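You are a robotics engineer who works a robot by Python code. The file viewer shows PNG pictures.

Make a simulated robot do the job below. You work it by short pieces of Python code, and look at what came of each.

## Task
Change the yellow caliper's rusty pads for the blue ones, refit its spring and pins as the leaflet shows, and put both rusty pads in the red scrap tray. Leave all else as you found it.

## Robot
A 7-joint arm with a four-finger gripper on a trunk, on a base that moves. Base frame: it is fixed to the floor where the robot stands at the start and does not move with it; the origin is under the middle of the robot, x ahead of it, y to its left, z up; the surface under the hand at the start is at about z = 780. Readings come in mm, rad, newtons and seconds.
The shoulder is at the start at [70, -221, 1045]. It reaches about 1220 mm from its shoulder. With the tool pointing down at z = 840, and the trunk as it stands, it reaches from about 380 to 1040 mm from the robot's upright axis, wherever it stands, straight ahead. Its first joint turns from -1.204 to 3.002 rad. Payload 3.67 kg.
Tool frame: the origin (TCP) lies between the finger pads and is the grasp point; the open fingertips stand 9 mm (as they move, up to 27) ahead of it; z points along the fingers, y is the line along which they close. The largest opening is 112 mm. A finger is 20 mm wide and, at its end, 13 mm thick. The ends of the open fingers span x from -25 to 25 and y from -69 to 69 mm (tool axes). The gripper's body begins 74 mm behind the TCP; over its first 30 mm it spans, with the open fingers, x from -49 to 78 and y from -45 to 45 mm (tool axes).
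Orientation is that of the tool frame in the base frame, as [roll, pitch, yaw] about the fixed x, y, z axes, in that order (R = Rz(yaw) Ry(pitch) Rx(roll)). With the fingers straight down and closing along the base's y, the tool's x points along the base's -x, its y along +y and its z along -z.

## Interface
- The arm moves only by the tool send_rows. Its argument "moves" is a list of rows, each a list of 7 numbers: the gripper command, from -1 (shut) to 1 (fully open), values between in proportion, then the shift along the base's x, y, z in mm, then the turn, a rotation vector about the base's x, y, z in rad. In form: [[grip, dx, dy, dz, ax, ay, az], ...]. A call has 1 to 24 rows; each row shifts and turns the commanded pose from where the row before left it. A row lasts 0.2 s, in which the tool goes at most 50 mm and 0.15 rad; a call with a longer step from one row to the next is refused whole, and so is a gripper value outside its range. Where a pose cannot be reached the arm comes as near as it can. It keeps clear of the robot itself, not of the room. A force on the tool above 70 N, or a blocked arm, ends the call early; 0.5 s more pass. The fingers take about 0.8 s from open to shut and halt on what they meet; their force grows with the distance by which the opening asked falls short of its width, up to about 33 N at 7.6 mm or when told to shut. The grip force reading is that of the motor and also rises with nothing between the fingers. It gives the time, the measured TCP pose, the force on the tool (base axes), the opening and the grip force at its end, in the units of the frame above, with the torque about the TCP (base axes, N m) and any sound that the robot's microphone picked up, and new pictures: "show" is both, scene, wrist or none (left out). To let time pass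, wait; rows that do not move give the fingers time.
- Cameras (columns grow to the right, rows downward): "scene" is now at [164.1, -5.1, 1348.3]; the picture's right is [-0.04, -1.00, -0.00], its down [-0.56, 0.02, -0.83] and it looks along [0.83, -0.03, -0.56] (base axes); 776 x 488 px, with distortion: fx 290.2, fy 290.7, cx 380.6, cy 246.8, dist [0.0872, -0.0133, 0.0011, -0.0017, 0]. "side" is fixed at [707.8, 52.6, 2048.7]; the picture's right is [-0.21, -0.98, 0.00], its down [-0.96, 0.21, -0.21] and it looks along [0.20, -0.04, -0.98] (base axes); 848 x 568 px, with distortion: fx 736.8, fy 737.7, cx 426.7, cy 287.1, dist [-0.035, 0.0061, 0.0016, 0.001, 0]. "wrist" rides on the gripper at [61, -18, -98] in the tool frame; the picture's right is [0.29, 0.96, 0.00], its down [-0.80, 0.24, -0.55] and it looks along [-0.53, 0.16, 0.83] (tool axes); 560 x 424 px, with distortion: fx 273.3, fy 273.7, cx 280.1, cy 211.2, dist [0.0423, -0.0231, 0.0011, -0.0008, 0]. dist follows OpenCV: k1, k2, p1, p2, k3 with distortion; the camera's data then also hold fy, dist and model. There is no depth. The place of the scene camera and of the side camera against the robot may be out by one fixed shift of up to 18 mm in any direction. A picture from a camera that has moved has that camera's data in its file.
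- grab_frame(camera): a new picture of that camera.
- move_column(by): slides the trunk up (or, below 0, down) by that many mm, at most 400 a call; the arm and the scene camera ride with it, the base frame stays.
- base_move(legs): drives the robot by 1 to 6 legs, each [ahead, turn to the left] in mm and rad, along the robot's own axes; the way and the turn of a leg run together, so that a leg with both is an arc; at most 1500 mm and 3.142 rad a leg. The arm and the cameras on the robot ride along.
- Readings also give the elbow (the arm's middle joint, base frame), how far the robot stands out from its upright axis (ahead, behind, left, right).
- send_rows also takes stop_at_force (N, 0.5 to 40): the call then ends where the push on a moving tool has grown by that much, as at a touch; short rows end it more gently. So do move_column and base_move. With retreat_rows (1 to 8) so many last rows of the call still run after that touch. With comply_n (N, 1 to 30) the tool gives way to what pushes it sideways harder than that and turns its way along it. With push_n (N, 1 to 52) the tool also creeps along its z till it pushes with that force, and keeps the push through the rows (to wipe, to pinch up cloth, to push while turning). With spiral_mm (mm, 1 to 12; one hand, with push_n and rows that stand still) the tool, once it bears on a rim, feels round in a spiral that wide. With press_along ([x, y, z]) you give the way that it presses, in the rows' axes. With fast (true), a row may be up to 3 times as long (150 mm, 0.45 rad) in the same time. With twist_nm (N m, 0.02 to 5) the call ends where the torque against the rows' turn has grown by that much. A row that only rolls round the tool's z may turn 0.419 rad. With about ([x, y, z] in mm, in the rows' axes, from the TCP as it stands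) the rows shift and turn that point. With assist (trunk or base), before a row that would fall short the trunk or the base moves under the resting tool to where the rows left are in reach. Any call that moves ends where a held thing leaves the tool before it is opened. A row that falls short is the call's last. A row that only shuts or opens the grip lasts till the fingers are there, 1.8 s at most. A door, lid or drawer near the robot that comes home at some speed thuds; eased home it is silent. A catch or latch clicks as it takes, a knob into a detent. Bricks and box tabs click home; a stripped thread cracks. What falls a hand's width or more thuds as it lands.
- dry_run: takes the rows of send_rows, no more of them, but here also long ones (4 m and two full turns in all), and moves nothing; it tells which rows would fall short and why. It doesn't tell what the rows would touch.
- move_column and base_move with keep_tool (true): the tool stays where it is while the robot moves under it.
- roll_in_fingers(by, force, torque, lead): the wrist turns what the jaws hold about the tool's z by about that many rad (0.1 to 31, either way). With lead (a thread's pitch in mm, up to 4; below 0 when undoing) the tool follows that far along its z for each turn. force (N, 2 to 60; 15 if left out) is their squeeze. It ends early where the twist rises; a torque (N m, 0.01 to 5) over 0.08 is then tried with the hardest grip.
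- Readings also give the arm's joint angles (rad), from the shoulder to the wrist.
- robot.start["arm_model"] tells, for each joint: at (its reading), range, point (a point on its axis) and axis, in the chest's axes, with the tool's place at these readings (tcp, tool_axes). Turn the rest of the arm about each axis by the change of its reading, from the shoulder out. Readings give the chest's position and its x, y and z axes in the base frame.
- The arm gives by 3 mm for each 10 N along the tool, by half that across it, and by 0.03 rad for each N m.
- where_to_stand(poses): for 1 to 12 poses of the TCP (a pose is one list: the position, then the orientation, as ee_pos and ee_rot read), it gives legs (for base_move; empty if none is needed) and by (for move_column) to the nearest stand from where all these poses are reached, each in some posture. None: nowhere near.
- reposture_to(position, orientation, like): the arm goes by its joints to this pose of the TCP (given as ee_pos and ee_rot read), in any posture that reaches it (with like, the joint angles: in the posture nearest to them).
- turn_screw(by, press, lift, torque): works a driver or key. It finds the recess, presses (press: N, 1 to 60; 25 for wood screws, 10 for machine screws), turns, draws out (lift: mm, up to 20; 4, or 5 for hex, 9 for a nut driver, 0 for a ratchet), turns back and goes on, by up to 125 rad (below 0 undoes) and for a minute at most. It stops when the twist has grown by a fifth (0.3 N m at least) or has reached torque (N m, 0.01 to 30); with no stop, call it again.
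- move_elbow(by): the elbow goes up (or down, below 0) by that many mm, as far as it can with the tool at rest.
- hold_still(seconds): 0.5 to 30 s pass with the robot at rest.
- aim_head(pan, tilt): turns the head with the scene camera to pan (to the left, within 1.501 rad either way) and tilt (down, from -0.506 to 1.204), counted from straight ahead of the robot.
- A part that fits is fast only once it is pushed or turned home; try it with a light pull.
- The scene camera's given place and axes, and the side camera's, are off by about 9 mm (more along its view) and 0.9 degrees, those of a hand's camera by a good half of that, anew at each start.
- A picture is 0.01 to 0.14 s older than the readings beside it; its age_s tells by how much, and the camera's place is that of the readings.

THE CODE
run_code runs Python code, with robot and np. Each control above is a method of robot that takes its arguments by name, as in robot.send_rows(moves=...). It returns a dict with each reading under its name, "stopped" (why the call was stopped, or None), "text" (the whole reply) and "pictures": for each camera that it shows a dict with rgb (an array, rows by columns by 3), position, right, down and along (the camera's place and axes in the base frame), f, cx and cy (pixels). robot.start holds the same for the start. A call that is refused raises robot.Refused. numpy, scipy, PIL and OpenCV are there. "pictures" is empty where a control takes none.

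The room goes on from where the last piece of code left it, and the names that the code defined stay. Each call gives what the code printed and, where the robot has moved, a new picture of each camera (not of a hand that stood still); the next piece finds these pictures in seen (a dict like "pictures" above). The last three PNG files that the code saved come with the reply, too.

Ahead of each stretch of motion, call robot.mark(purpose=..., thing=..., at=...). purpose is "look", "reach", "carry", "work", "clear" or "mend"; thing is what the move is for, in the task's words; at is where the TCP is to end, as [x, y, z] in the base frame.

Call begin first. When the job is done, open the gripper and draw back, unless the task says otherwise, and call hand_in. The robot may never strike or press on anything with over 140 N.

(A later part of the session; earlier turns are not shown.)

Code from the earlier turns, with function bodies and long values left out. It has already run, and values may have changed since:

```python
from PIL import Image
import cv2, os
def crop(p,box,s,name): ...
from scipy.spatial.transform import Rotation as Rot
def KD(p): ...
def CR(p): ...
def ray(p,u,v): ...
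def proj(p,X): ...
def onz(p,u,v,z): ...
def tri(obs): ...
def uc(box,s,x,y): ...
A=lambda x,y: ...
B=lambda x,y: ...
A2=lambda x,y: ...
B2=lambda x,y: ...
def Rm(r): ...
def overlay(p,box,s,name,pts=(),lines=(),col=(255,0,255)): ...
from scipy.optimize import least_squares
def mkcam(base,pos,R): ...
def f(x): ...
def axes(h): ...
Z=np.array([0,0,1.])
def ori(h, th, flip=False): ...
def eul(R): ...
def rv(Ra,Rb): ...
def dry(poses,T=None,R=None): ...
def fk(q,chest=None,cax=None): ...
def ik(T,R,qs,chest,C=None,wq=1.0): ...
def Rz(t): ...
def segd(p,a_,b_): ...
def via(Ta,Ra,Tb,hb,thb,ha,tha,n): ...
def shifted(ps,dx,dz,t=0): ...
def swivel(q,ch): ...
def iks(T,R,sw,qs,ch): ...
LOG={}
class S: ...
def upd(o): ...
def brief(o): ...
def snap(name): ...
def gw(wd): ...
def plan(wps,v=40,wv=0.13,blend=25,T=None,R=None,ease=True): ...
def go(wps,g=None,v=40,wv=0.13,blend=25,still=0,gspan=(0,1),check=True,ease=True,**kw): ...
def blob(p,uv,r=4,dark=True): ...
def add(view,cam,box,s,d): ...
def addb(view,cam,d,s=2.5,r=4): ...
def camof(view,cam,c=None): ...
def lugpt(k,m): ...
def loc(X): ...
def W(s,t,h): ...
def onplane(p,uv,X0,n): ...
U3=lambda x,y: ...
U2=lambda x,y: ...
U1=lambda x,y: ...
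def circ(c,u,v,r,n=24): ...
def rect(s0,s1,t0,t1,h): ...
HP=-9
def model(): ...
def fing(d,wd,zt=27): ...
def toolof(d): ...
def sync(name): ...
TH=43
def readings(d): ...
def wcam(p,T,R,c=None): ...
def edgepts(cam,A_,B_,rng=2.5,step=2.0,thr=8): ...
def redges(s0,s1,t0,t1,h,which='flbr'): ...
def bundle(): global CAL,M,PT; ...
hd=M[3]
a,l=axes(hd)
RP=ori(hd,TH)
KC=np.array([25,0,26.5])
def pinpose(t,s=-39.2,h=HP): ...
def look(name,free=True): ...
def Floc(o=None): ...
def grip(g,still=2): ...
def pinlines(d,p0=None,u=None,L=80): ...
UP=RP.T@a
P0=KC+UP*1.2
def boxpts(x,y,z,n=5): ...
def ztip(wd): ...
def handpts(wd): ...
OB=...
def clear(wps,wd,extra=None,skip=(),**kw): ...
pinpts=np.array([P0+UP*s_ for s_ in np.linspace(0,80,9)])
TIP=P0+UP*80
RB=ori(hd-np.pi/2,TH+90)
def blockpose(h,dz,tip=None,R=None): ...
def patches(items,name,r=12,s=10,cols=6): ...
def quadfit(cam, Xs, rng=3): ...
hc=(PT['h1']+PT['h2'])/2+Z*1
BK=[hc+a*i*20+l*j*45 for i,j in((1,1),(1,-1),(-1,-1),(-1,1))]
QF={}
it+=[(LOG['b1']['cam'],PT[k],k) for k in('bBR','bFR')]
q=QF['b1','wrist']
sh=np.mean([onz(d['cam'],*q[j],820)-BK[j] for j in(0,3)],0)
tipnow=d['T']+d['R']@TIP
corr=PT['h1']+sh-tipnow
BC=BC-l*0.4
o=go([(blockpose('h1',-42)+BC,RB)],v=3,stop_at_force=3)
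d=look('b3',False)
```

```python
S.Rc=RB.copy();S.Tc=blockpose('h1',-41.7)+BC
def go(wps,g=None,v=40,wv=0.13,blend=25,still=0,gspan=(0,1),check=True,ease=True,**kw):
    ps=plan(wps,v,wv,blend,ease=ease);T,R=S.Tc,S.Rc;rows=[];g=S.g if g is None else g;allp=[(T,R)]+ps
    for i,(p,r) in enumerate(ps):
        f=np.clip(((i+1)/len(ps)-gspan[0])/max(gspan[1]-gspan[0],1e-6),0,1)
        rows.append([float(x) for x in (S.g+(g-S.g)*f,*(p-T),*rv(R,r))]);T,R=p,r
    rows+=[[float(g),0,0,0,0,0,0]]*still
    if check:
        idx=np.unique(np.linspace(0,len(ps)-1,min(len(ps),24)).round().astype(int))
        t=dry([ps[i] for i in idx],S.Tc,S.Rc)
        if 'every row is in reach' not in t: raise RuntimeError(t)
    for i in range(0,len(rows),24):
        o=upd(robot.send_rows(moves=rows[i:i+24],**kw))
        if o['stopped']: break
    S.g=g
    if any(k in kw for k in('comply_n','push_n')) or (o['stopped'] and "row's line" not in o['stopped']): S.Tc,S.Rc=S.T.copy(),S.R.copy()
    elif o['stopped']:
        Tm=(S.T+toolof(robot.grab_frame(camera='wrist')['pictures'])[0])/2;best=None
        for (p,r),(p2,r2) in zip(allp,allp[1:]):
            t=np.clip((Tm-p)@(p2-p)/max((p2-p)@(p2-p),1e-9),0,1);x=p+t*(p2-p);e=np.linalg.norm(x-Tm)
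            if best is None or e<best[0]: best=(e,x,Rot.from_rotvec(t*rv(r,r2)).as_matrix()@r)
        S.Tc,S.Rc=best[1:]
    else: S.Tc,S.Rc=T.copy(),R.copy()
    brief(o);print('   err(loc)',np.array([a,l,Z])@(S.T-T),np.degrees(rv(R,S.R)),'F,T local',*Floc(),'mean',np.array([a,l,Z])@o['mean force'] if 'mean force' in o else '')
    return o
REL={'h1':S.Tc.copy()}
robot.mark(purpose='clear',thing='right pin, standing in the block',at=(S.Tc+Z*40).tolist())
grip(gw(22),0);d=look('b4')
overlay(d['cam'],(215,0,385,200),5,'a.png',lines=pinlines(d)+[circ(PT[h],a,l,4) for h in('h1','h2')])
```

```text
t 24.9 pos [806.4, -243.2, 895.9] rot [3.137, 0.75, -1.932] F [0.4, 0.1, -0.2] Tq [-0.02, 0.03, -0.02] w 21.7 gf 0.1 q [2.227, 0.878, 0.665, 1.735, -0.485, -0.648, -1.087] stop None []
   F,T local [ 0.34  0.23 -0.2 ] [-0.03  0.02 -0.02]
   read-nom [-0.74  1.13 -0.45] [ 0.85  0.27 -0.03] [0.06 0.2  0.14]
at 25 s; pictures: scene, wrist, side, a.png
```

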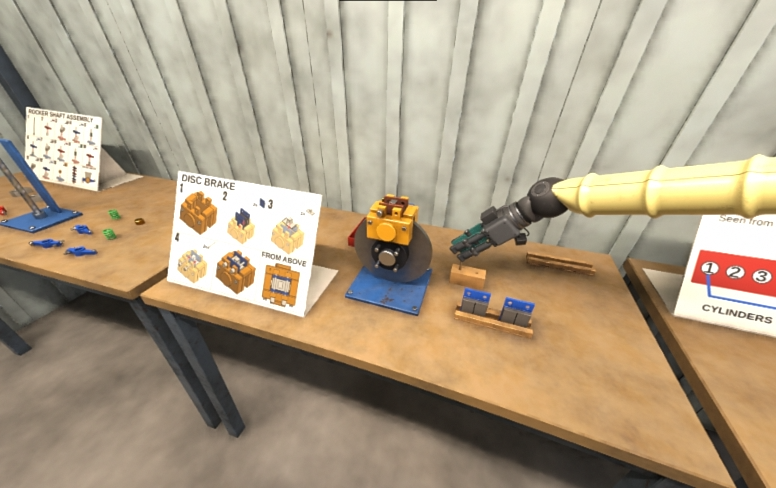

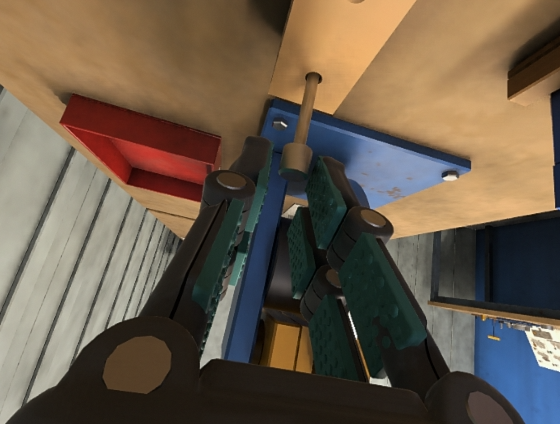

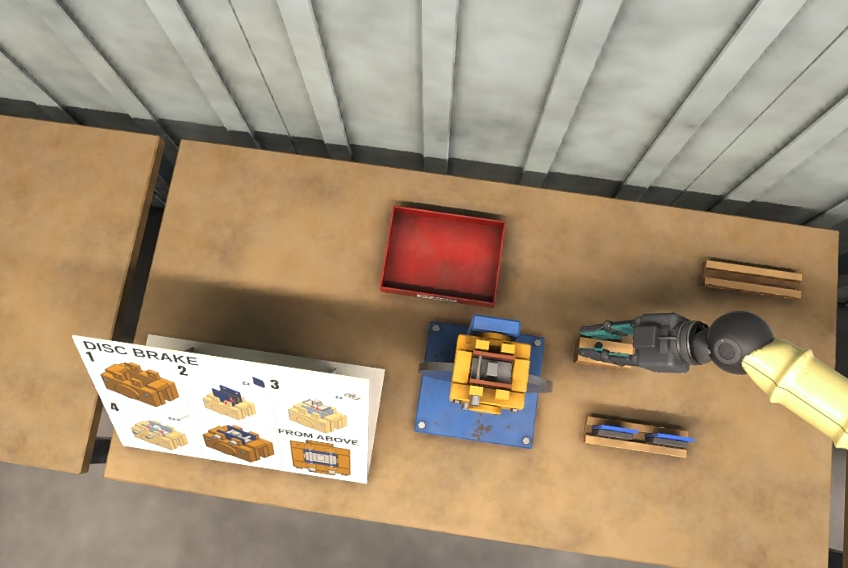

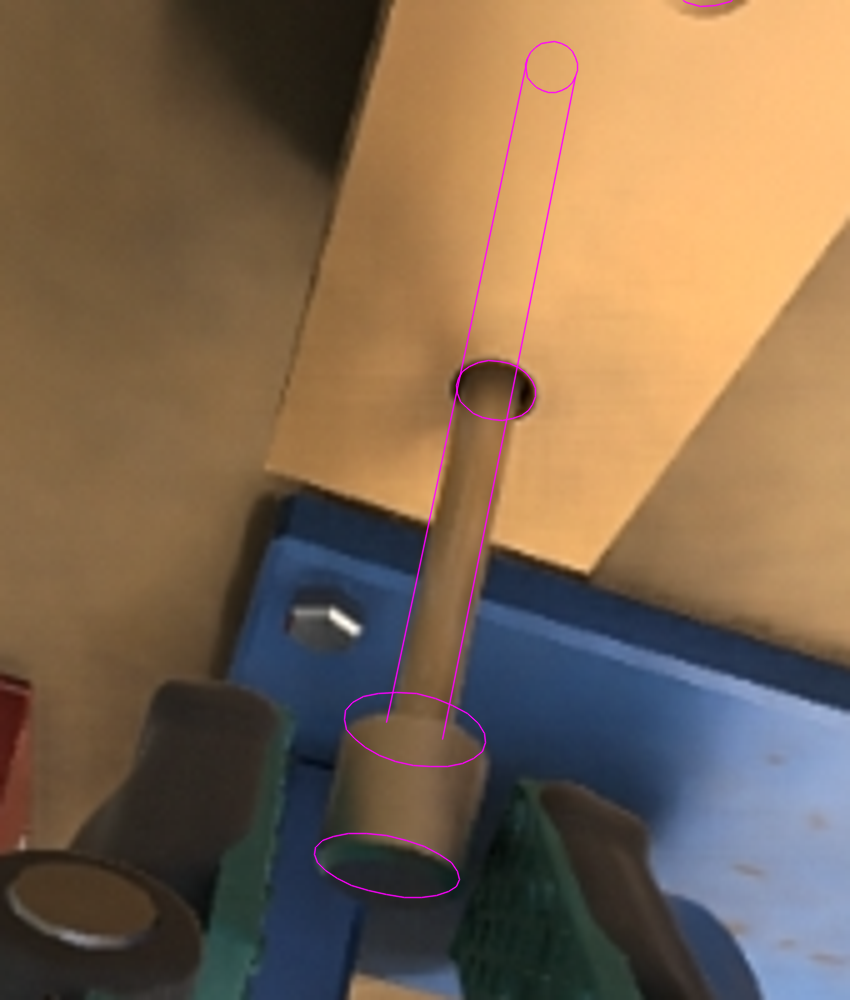

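```python
OB['pin1']=((70,90),(-187,-165),(-215,-158))
wp=[(S.Tc+Z*55,RB),(W(-120,-150,15),ori(hd-.7,TH+40)),(pinpose(18,-85,HP+28),RP),(pinpose(18,-56,HP+12),RP)]
if clear(wp,22,skip=('pin1',))>6:
    robot.mark(purpose='reach',thing='left pin of the caliper',at=pinpose(18).tolist())
    go(wp,blend=20);d=look('l1')
    overlay(d['cam'],(205,0,425,220),5,'a.png',lines=model()+fing(d,21.7,26.5))
```

```text
clear {'body': 23.5, 'bridgeL': 37.8, 'lugsF': 18.1, 'cover': 21.9, 'disc': 15.6}
t 29.6 pos [712.9, 0.8, 1037.7] rot [-3.137, -0.819, -0.366] F [-0.1, -0.7, 0.0] Tq [0.02, -0.01, 0.03] w 21.7 gf 0.1 q [2.702, 0.024, 0.644, 2.049, -1.543, -0.86, -1.073] stop None []
   err(loc) [0.63 1.31 1.13] [ 0.19  0.01 -0.17] F,T local [ 0.15 -0.69  0.  ] [ 0.02 -0.    0.03] mean 
   read-nom [ 0.21  1.15 -0.52] [1.05 1.01 1.13] [ 0.2   0.   -0.14]
at 30 s; pictures: scene, wrist, side, a.png
```

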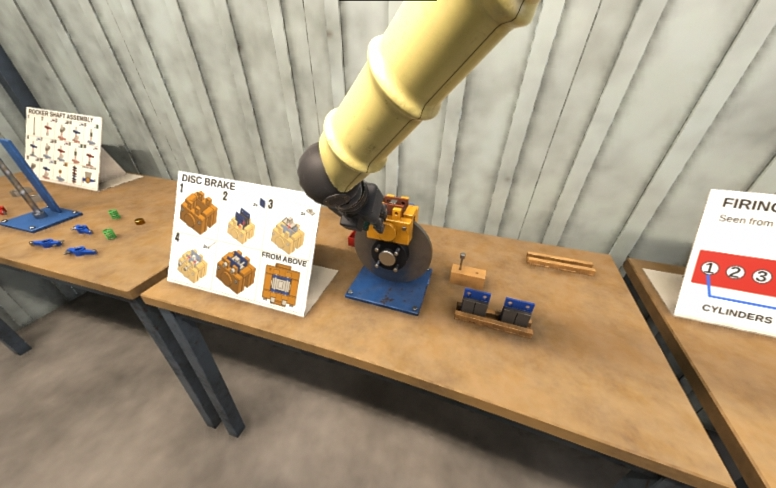

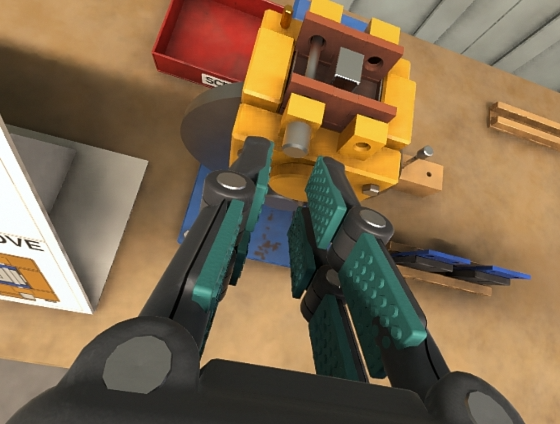

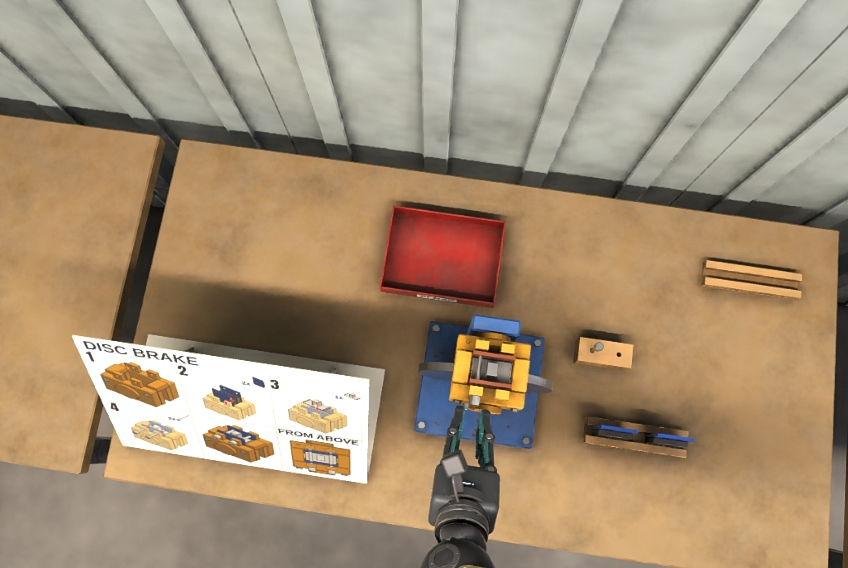

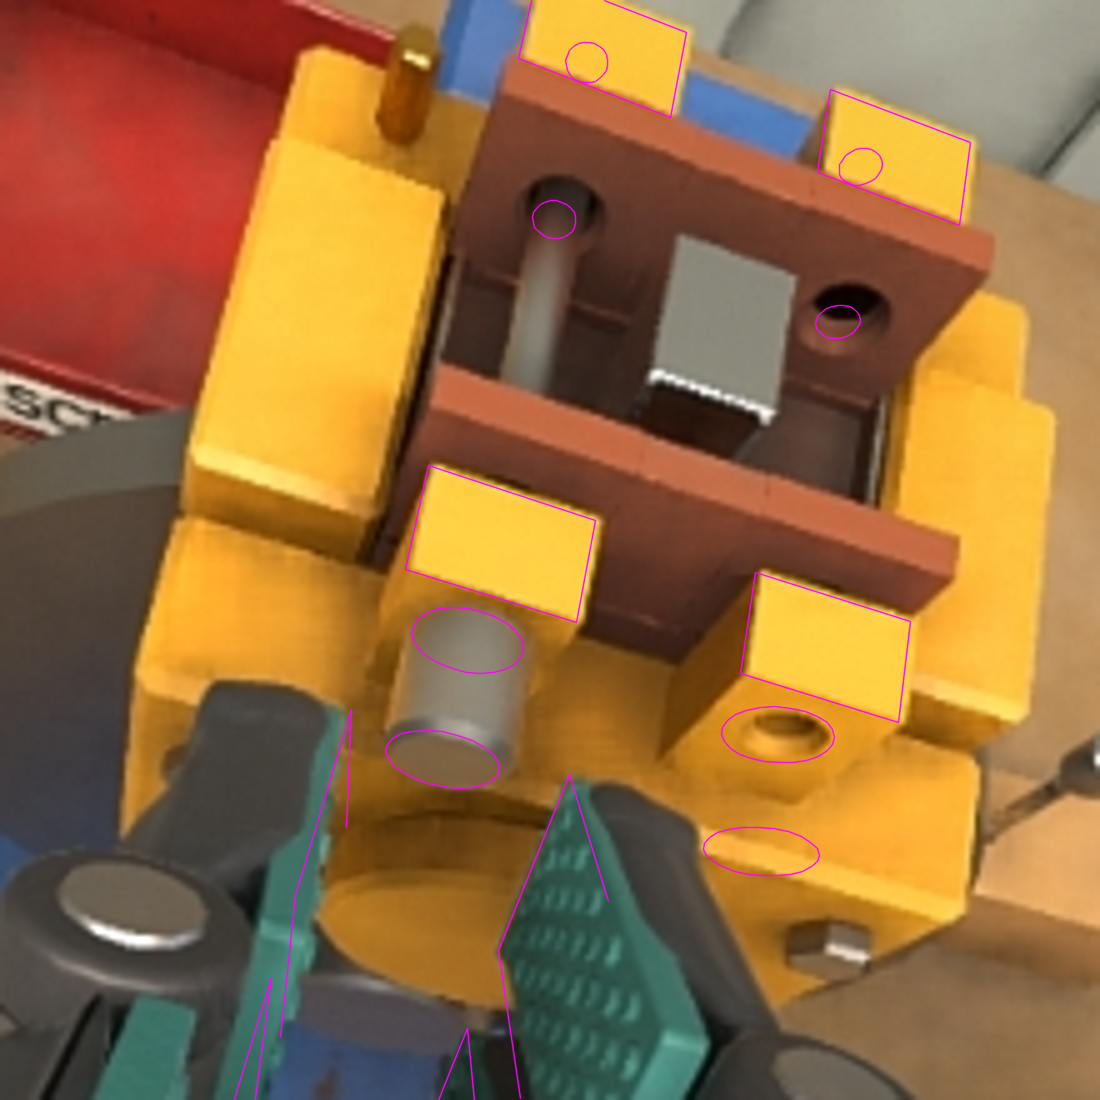

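```python
LUGE=[e for ss in((-38,-26),(26,38)) for tt in((9,27),(-27,-9)) for e in redges(*ss,*tt,0,'flbr' if ss[0]<0 else 'lbr')]
def pnp(d,E=None,world=False,rng=3,pr=True):
    E=[(W(*e[0]),W(*e[1])) for e in (LUGE if E is None else E)] if not world else E
    T,R=d['T'].copy(),d['R'].copy();x=np.zeros(6)
    def cm(x): return wcam(d['wrist'],T+x[:3],cv2.Rodrigues(x[3:].copy())[0]@R)
    for r_ in(rng,1.8):
        ms=[(A_+(B_-A_)*t,uv,nv) for A_,B_ in E for t,uv,nv in edgepts(cm(x),A_,B_,rng=r_)]
        X,UV,NV=map(np.array,zip(*ms))
        f=lambda x:np.r_[((proj(cm(x),X)-UV)*NV).sum(1)/.5,x[:3]/1.0,x[3:]/.0012]
        so=least_squares(f,x,loss='cauchy',x_scale=[1,1,1,.003,.003,.003]);x=so.x
    d['T'],d['R']=T+x[:3],cv2.Rodrigues(x[3:].copy())[0]@R;d['cam']=cm(x)
    if pr: print('   pnp n',len(X),'med px',round(np.median(abs(so.fun[:-6]))*.5,2),'true-nom(loc)',np.array([a,l,Z])@(d['T']-d['Tn']),np.array([a,l,Z])@np.degrees(rv(d['Rn'],d['R'])))
    return d['T']-d['Tn']
for n in('w5','g1','g2','l1'): pnp(LOG[n]);print(n,loc(LOG[n]['T']+LOG[n]['R']@KC))
d=LOG['l1'];print('hole',[loc(onplane(d['cam'],uc((205,0),5,*xy),W(-38,0,0),a)) for xy in[(783,733),(741,730),(825,738),(783,712),(783,755)]])
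```

```text
pnp n 154 med px 0.14 true-nom(loc) [ 1.05 -0.01 -1.11] [-0.15 -0.23  0.04]
w5 [-38.15 -17.99  -9.96]
   pnp n 153 med px 0.18 true-nom(loc) [ 0.85 -0.14 -1.11] [-0.11 -0.25  0.01]
g1 [-38.35 -18.13  -9.95]
   pnp n 130 med px 0.12 true-nom(loc) [ 3.24  0.28 -1.13] [-0.01 -0.01 -0.16]
g2 [-49.96 -17.82 -10.12]
   pnp n 150 med px 0.13 true-nom(loc) [ 0.38  0.99 -0.69] [ 0.19  0.05 -0.12]
l1 [-55.62  18.92   2.28]
hole [array([-38.  , -17.69,  -8.55]), array([-38.  , -13.63, -10.37]), array([-38.  , -21.9 ,  -7.13]), array([-38.  , -15.63,  -4.75]), array([-38.  , -19.98, -12.76])]
at 30 s; pictures: none, as the robot has not moved
```

```python
go([(pinpose(17.2,-39.2,-9.2),RP)],v=8)
grip(-1);d=look('l2',False);pnp(d);print(loc(d['T']+d['R']@KC),S.o['mean force'])
overlay(d['cam'],(205,0,425,220),4,'a.png',lines=model())
```

```text
t 30.6 pos [727.0, -4.5, 1024.4] rot [-3.136, -0.817, -0.367] F [0.0, -0.6, 0.2] Tq [0.01, 0.01, 0.01] w 21.7 gf 0.1 q [2.67, 0.026, 0.625, 2.035, -1.576, -0.852, -1.061] stop None []
   err(loc) [-1.11  2.12  0.03] [ 0.27  0.1  -0.18] F,T local [ 0.21 -0.56  0.2 ] [0.01 0.01 0.01] mean 
t 31.6 pos [725.7, -5.9, 1022.8] rot [-3.134, -0.817, -0.368] F [-0.4, 0.0, 0.7] Tq [-0.02, 0.01, 0.08] w 14.0 gf 32.4 q [2.67, 0.028, 0.623, 2.037, -1.58, -0.85, -1.059] stop None []
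   F,T local [-0.37 -0.14  0.7 ] [-0.02  0.    0.08]
   read-nom [-1.98  1.51 -1.49] [-1.59  0.97 -1.57] [ 0.3   0.1  -0.11]
   pnp n 165 med px 0.13 true-nom(loc) [-0.94  0.5  -1.37] [ 0.28  0.06 -0.05]
[-40.14  17.67 -10.61] [0.27, 0.39, 0.07]
at 32 s; pictures: scene, wrist, side, a.png
```

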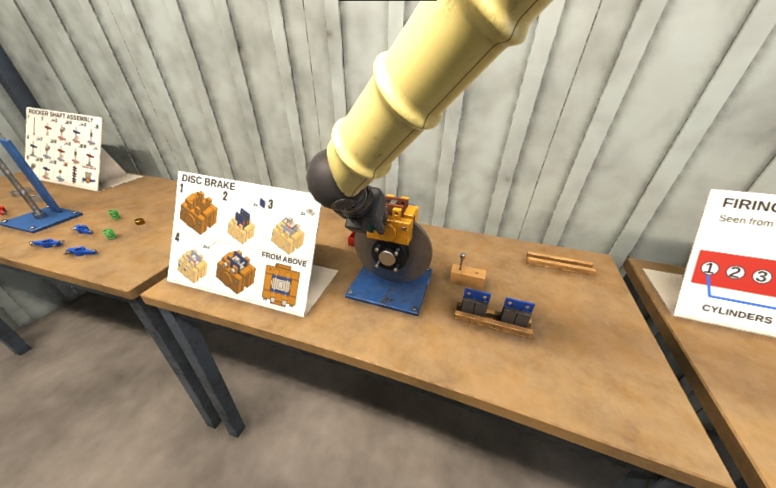

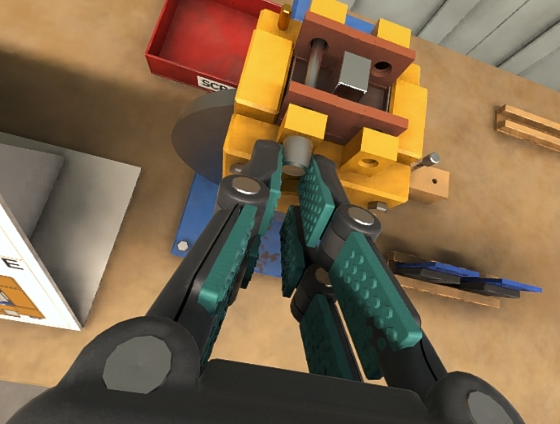

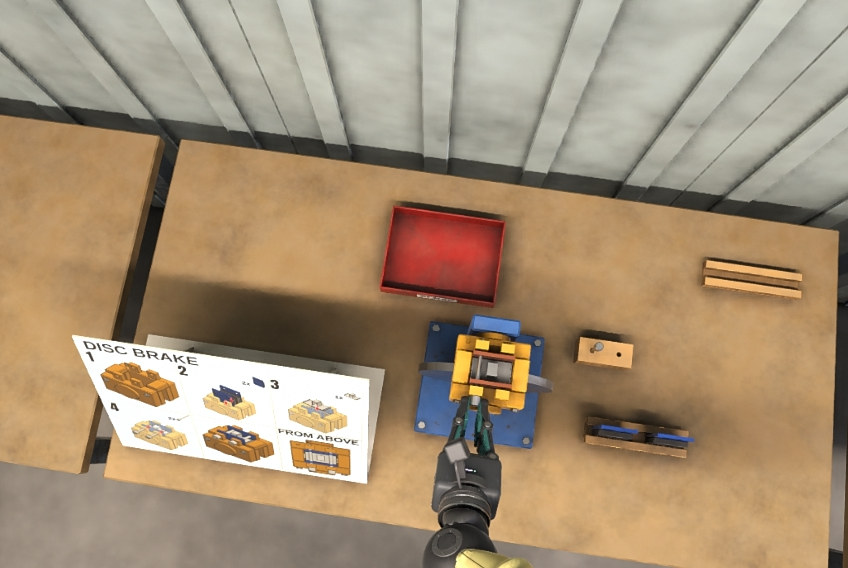

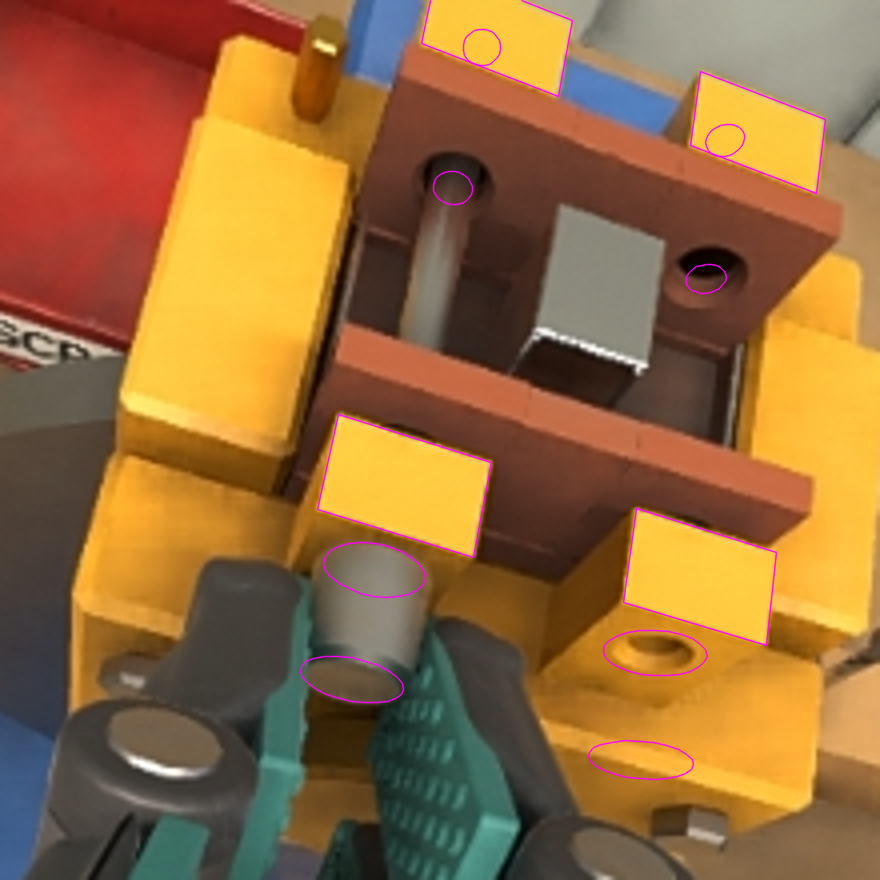

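```python
robot.mark(purpose='work',thing='left pin: pull it out of the caliper',at=pinpose(17.4,-39.2-94).tolist())
o=go([(pinpose(17.4,-39.2-94,-9.0),RP)],v=7)
d=look('l3')
P0b=P0+UP*1.8+RP.T@Z*0.65
overlay(d['cam'],(215,0,385,200),5,'a.png',lines=pinlines(d,P0b))
overlay(camof(d,'side'),(430,380,530,490),8,'b.png',lines=model()+pinlines(d,P0b))
```

```text
t 35.0 pos [638.7, 26.8, 1023.8] rot [-3.134, -0.817, -0.368] F [0.2, -0.5, 0.1] Tq [0.03, 0.0, -0.02] w 14.0 gf 33.4 q [2.761, -0.016, 0.726, 2.168, -1.522, -0.892, -0.944] stop None ['heard: pop']
   err(loc) [-0.77  0.13 -0.77] [ 0.35  0.07 -0.16] F,T local [ 0.36 -0.4   0.1 ] [ 0.03  0.01 -0.02] mean 
   read-nom [-0.15  1.03 -1.92] [-0.68  0.39 -0.77] [ 0.26  0.06 -0.17]
at 35 s; pictures: scene, wrist, side, a.png, b.png
```

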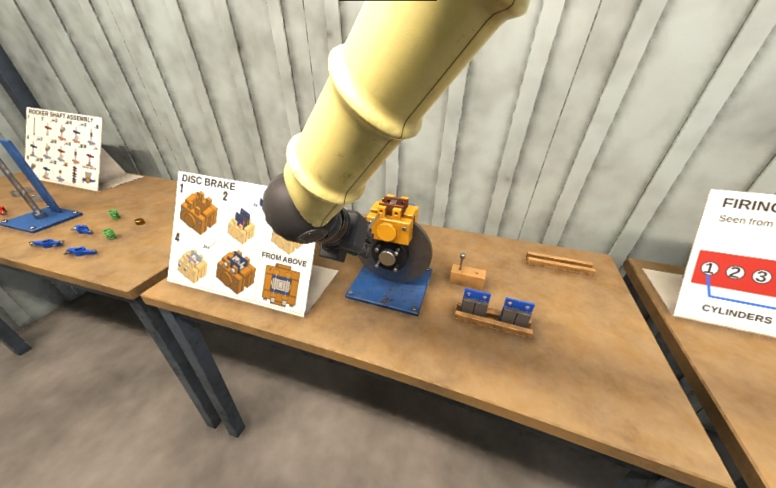

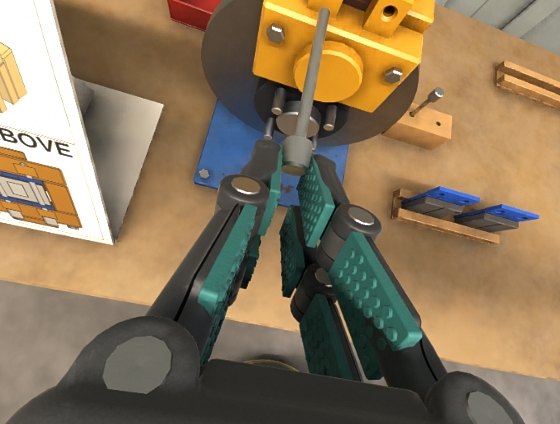

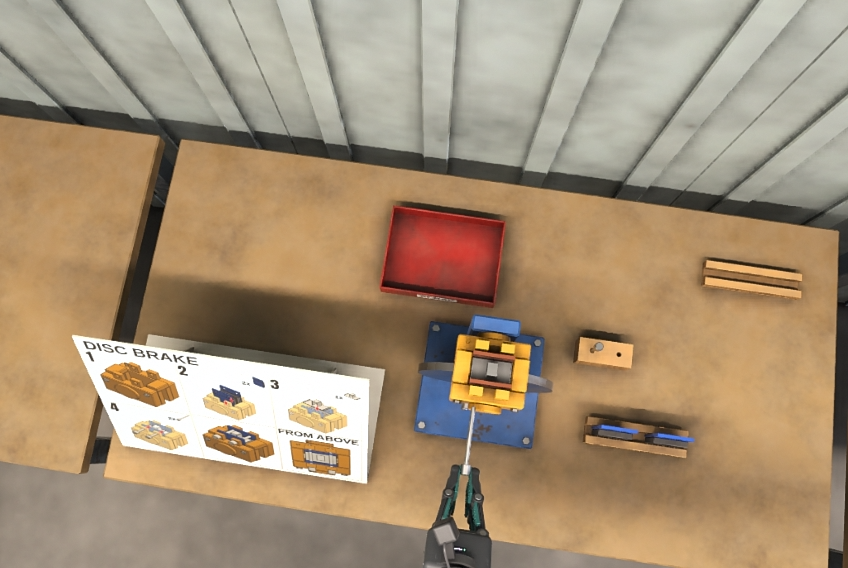

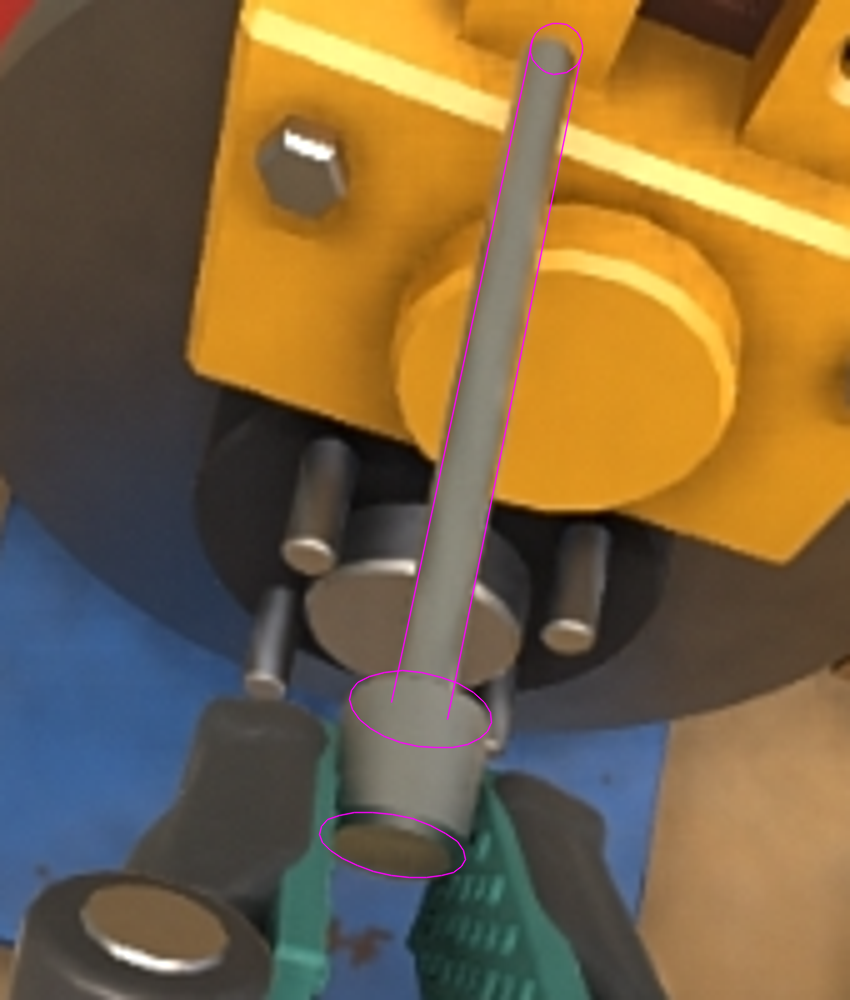

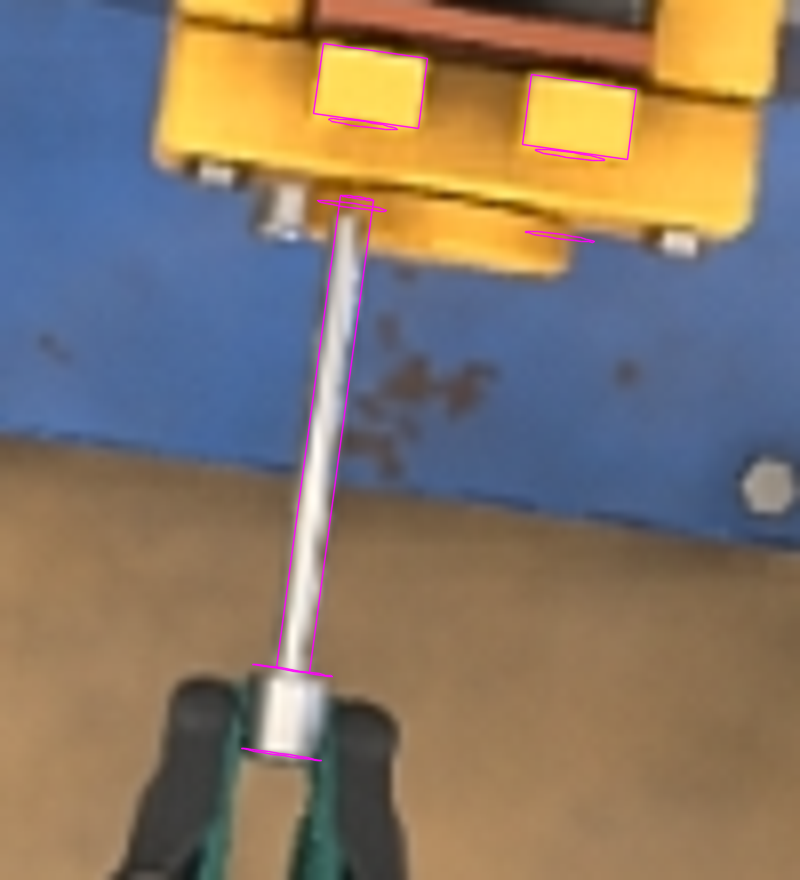

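```python
P0b=P0+UP*1.5;TIPb=P0b+UP*80+np.array([0,-.3,0])
BC=a*.5+l*.9
wp=[(W(-186,-140,18),ori(hd-.7,TH+40)),(blockpose('h2',85,TIPb)-a*10-l*5,RB),(blockpose('h2',7,TIPb)+BC,RB)]
if clear(wp,14,pinpts+UP*1.5)>5:
    robot.mark(purpose='carry',thing='left pin to the wooden pin block',at=blockpose('h2',-41,TIPb).tolist())
    go(wp);d=look('b5')
    overlay(d['cam'],(215,0,385,200),5,'a.png',lines=pinlines(d,P0b)+[circ(PT[h],a,l,4) for h in('h1','h2')])
```

```text
clear {'body': 9.0, 'bridgeL': 33.4, 'bridgeR': 33.5, 'lugsF': 12.8, 'cover': 10.3, 'block': 8.2, 'pin1': 34.4}
t 39.5 pos [787.6, -284.1, 945.2] rot [-3.14, 0.754, -1.932] F [0.6, -0.3, -0.1] Tq [0.0, -0.01, -0.05] w 14.0 gf 32.7 q [2.351, 0.937, 0.611, 1.754, -0.482, -0.73, -1.084] stop None []
   err(loc) [-1.41  0.18 -0.93] [ 0.16 -0.13 -0.15] F,T local [ 0.67 -0.07 -0.1 ] [ 0.   -0.01 -0.05] mean 
   read-nom [-1.22  2.47 -1.34] [-1.26  0.67 -0.93] [ 0.18 -0.17 -0.14]
at 39 s; pictures: scene, wrist, side, a.png
```

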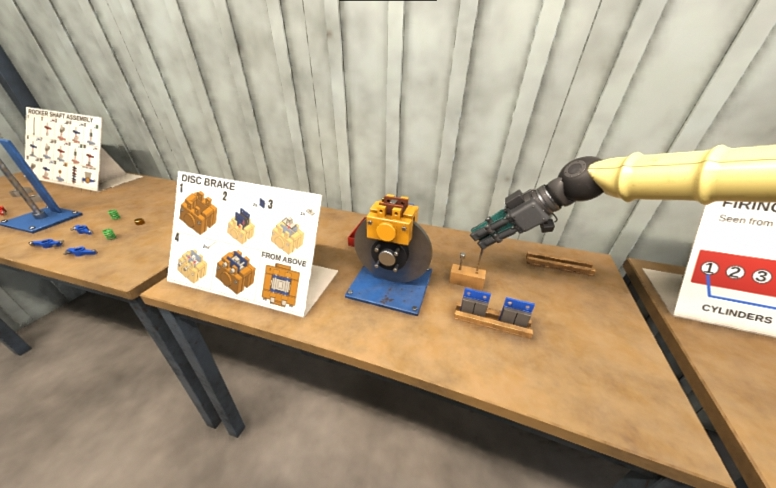

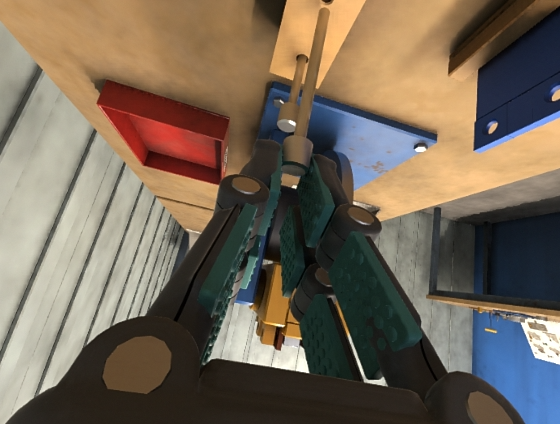

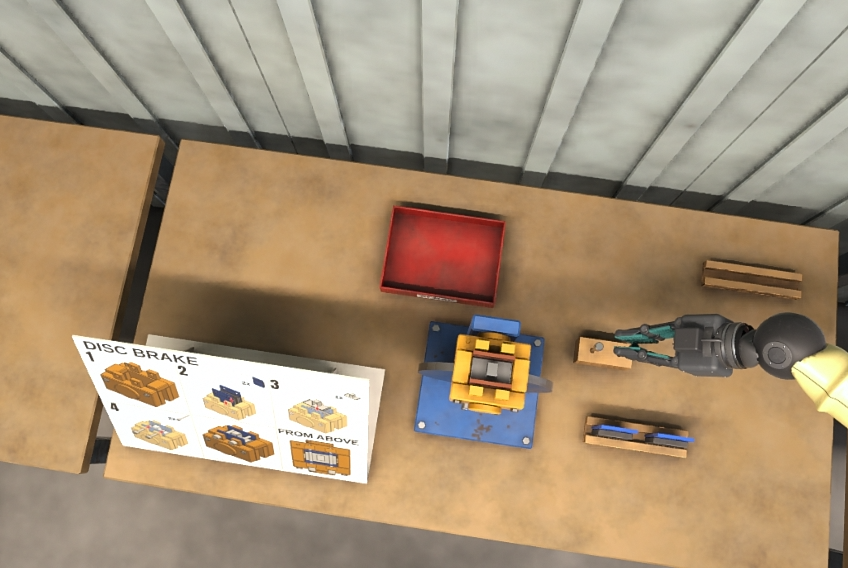

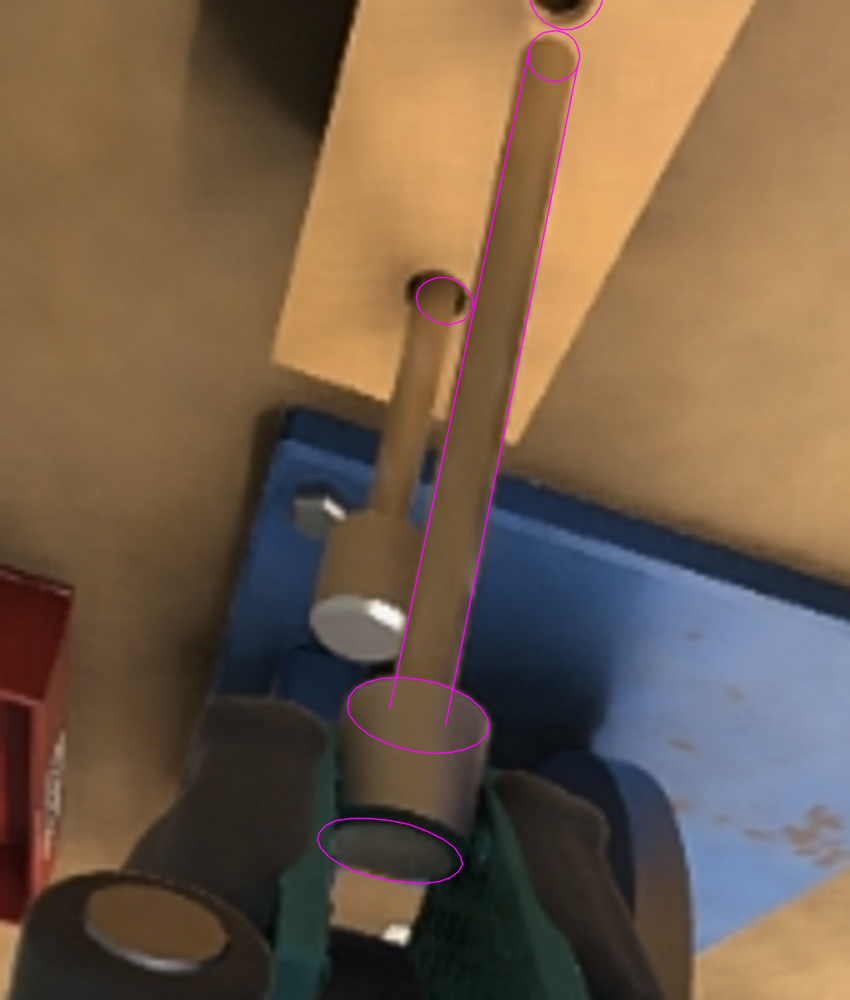

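```python
BK=[np.r_[b[:2],820] for b in BK];BKE=[(BK[i],BK[(i+1)%4]) for i in range(4)]
for n,h,tp in(('b2','h1',TIP),('b4','h1',TIP),('b5','h2',TIPb)):
    d=LOG[n];pnp(d,BKE,True);e=np.array([a,l,Z])@(d['T']+d['R']@tp-PT[h]);print(n,e)
corr=-(a*e[0]+l*(e[1]+0.2))*.8;print(corr)
if np.linalg.norm(corr)<3.5:
    BC2=BC+corr
    o=go([(blockpose('h2',3,TIPb)+BC2,RB),(blockpose('h2',-41,TIPb)+BC2,RB)],v=4.5,blend=2,stop_at_force=4)
    d=look('b6',False);print((d['T']+d['R']@TIPb)[2])
    overlay(d['cam'],(215,0,385,200),5,'a.png',lines=pinlines(d,P0b)+[circ(PT[h],a,l,4) for h in('h1','h2')])
```

```text
pnp n 143 med px 0.05 true-nom(loc) [-0.42 -0.19 -1.09] [-0.1   0.15  0.2 ]
b2 [  0.61   0.41 -21.09]
   pnp n 181 med px 0.07 true-nom(loc) [-0.02 -0.33  0.16] [-0.01  0.21  0.15]
b4 [  0.9    0.05 -41.54]
   pnp n 117 med px 0.06 true-nom(loc) [-2.03  1.04 -0.72] [ 0.23 -0.09 -0.14]
b5 [-1.35  2.42  6.28]
[ 0.27 -2.35 -0.  ]
t 42.2 pos [789.1, -285.6, 898.4] rot [-3.141, 0.754, -1.934] F [-0.3, 0.2, 0.2] Tq [0.08, 0.05, 0.0] w 14.0 gf 32.9 q [2.281, 0.944, 0.611, 1.754, -0.483, -0.681, -1.131] stop None []
   err(loc) [-0.56  1.41  0.27] [ 0.18 -0.09 -0.22] F,T local [-0.35  0.08  0.2 ] [0.06 0.07 0.  ] mean 
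   read-nom [ 0.09  1.16 -0.3 ] [-0.03  1.52  0.27] [ 0.29 -0.09 -0.14]
778.9873996536691
at 42 s; pictures: scene, wrist, side, a.png
```

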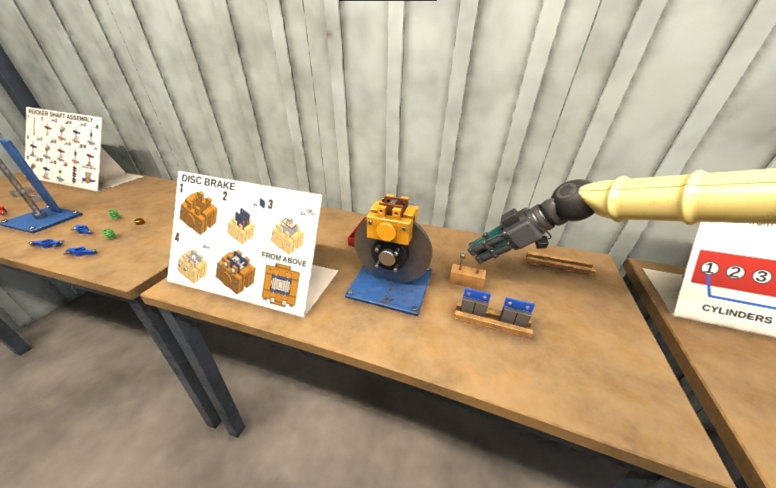

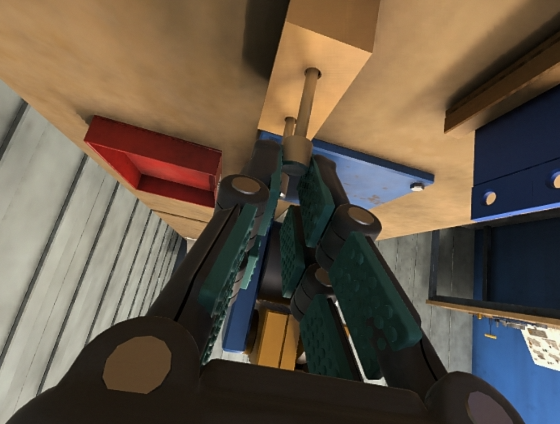

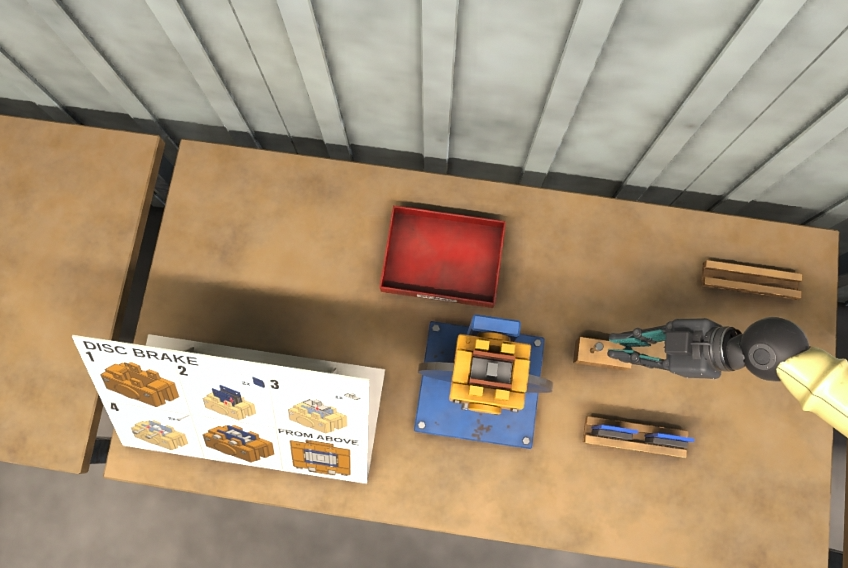

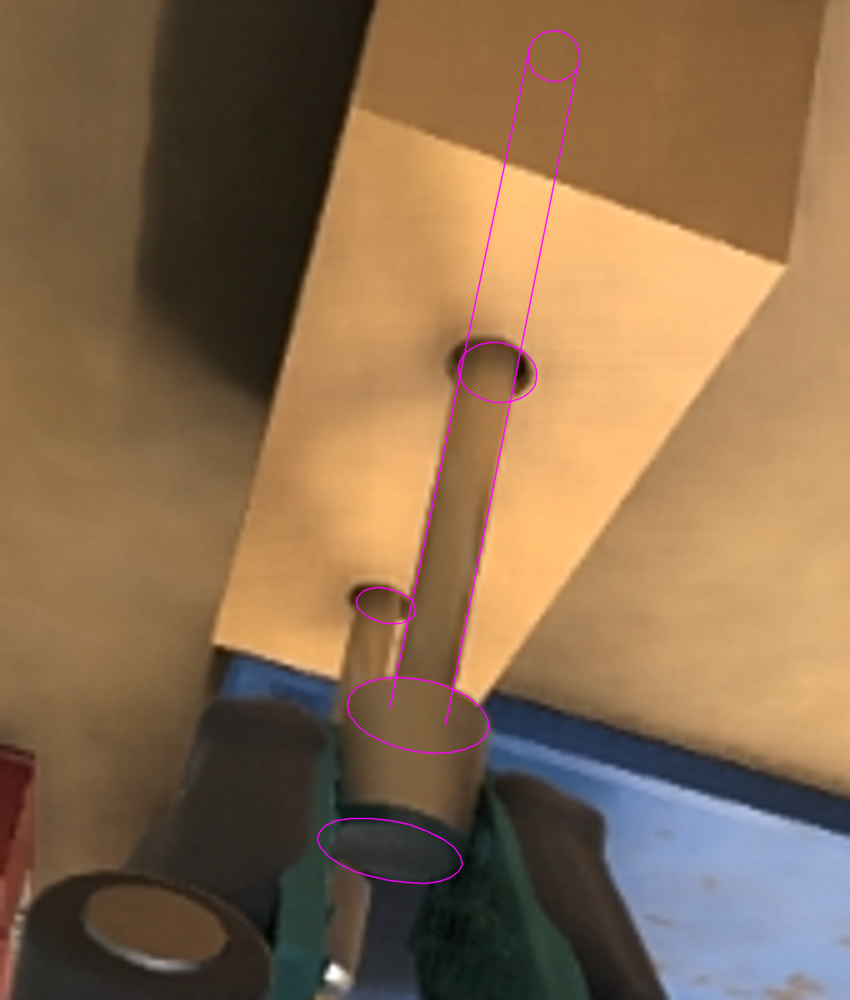

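```python
REL['h2']=S.Tc.copy()
OB['pin2']=((70,90),(-232,-212),(-215,-158));OB['padF']=((-22,-17),(-29,29),(-60,3));OB['padB']=((17,22),(-29,29),(-60,3))
RS=ori(hd,58);K2=np.array([-25,0,26.5])
def springpose(dz=0,s=-6.8,t=0): return W(s,t,-8.7+dz)-RS@K2
wp=[(S.Tc+Z*70,RB),(W(20,-130,70),ori(hd-.7,90)),(springpose(60),RS),(springpose(22),RS)]
if clear(wp,24,skip=('pin2',))>6:
    robot.mark(purpose='clear',thing='left pin, standing in the block',at=(S.Tc+Z*40).tolist())
    grip(gw(23),0);look('b7')
    robot.mark(purpose='reach',thing='spring in the caliper',at=springpose().tolist())
    go(wp);d=look('s1');pnp(d)
    overlay(d['cam'],(165,60,405,300),5,'a.png',lines=model()[:4]+fing(d,23,26.5)+[rect(-9,9,-7,7,2)])
```

```text
clear {'body': 34.1, 'bridgeL': 27.6, 'bridgeR': 27.6, 'lugsF': 23.3, 'lugsB': 28.5, 'disc': 38.1, 'nipple': 36.3, 'pin1': 18.2, 'padF': 14.5, 'padB': 21.1}
t 42.7 pos [789.2, -286.1, 898.1] rot [-3.141, 0.756, -1.934] F [-1.5, 0.7, -0.8] Tq [0.02, -0.05, 0.01] w 22.3 gf 0.0 q [2.279, 0.946, 0.611, 1.754, -0.483, -0.681, -1.133] stop None []
   F,T local [-1.65  0.13 -0.8 ] [ 0.04 -0.04  0.01]
   read-nom [ 0.13  0.77 -0.6 ] [ 0.07  1.02 -0.03] [ 0.37 -0.12 -0.14]
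t 47.2 pos [789.9, -49.5, 1085.1] rot [-3.138, -0.557, -0.361] F [-0.6, -0.2, 0.6] Tq [-0.02, 0.0, 0.01] w 22.3 gf 0.1 q [2.552, 0.267, 0.738, 1.784, -1.26, -1.018, -1.606] stop None []
   err(loc) [-2.38 -0.66  2.3 ] [0.19 0.02 0.04] F,T local [-0.49 -0.4   0.6 ] [-0.02 -0.01  0.01] mean 
   read-nom [-3.07  1.57  0.54] [-2.46  0.22  2.3 ] [0.16 0.07 0.01]
   pnp n 63 med px 0.33 true-nom(loc) [-2.08  0.52 -4.22] [0.13 0.13 0.47]
at 47 s; pictures: scene, wrist, side, a.png
```

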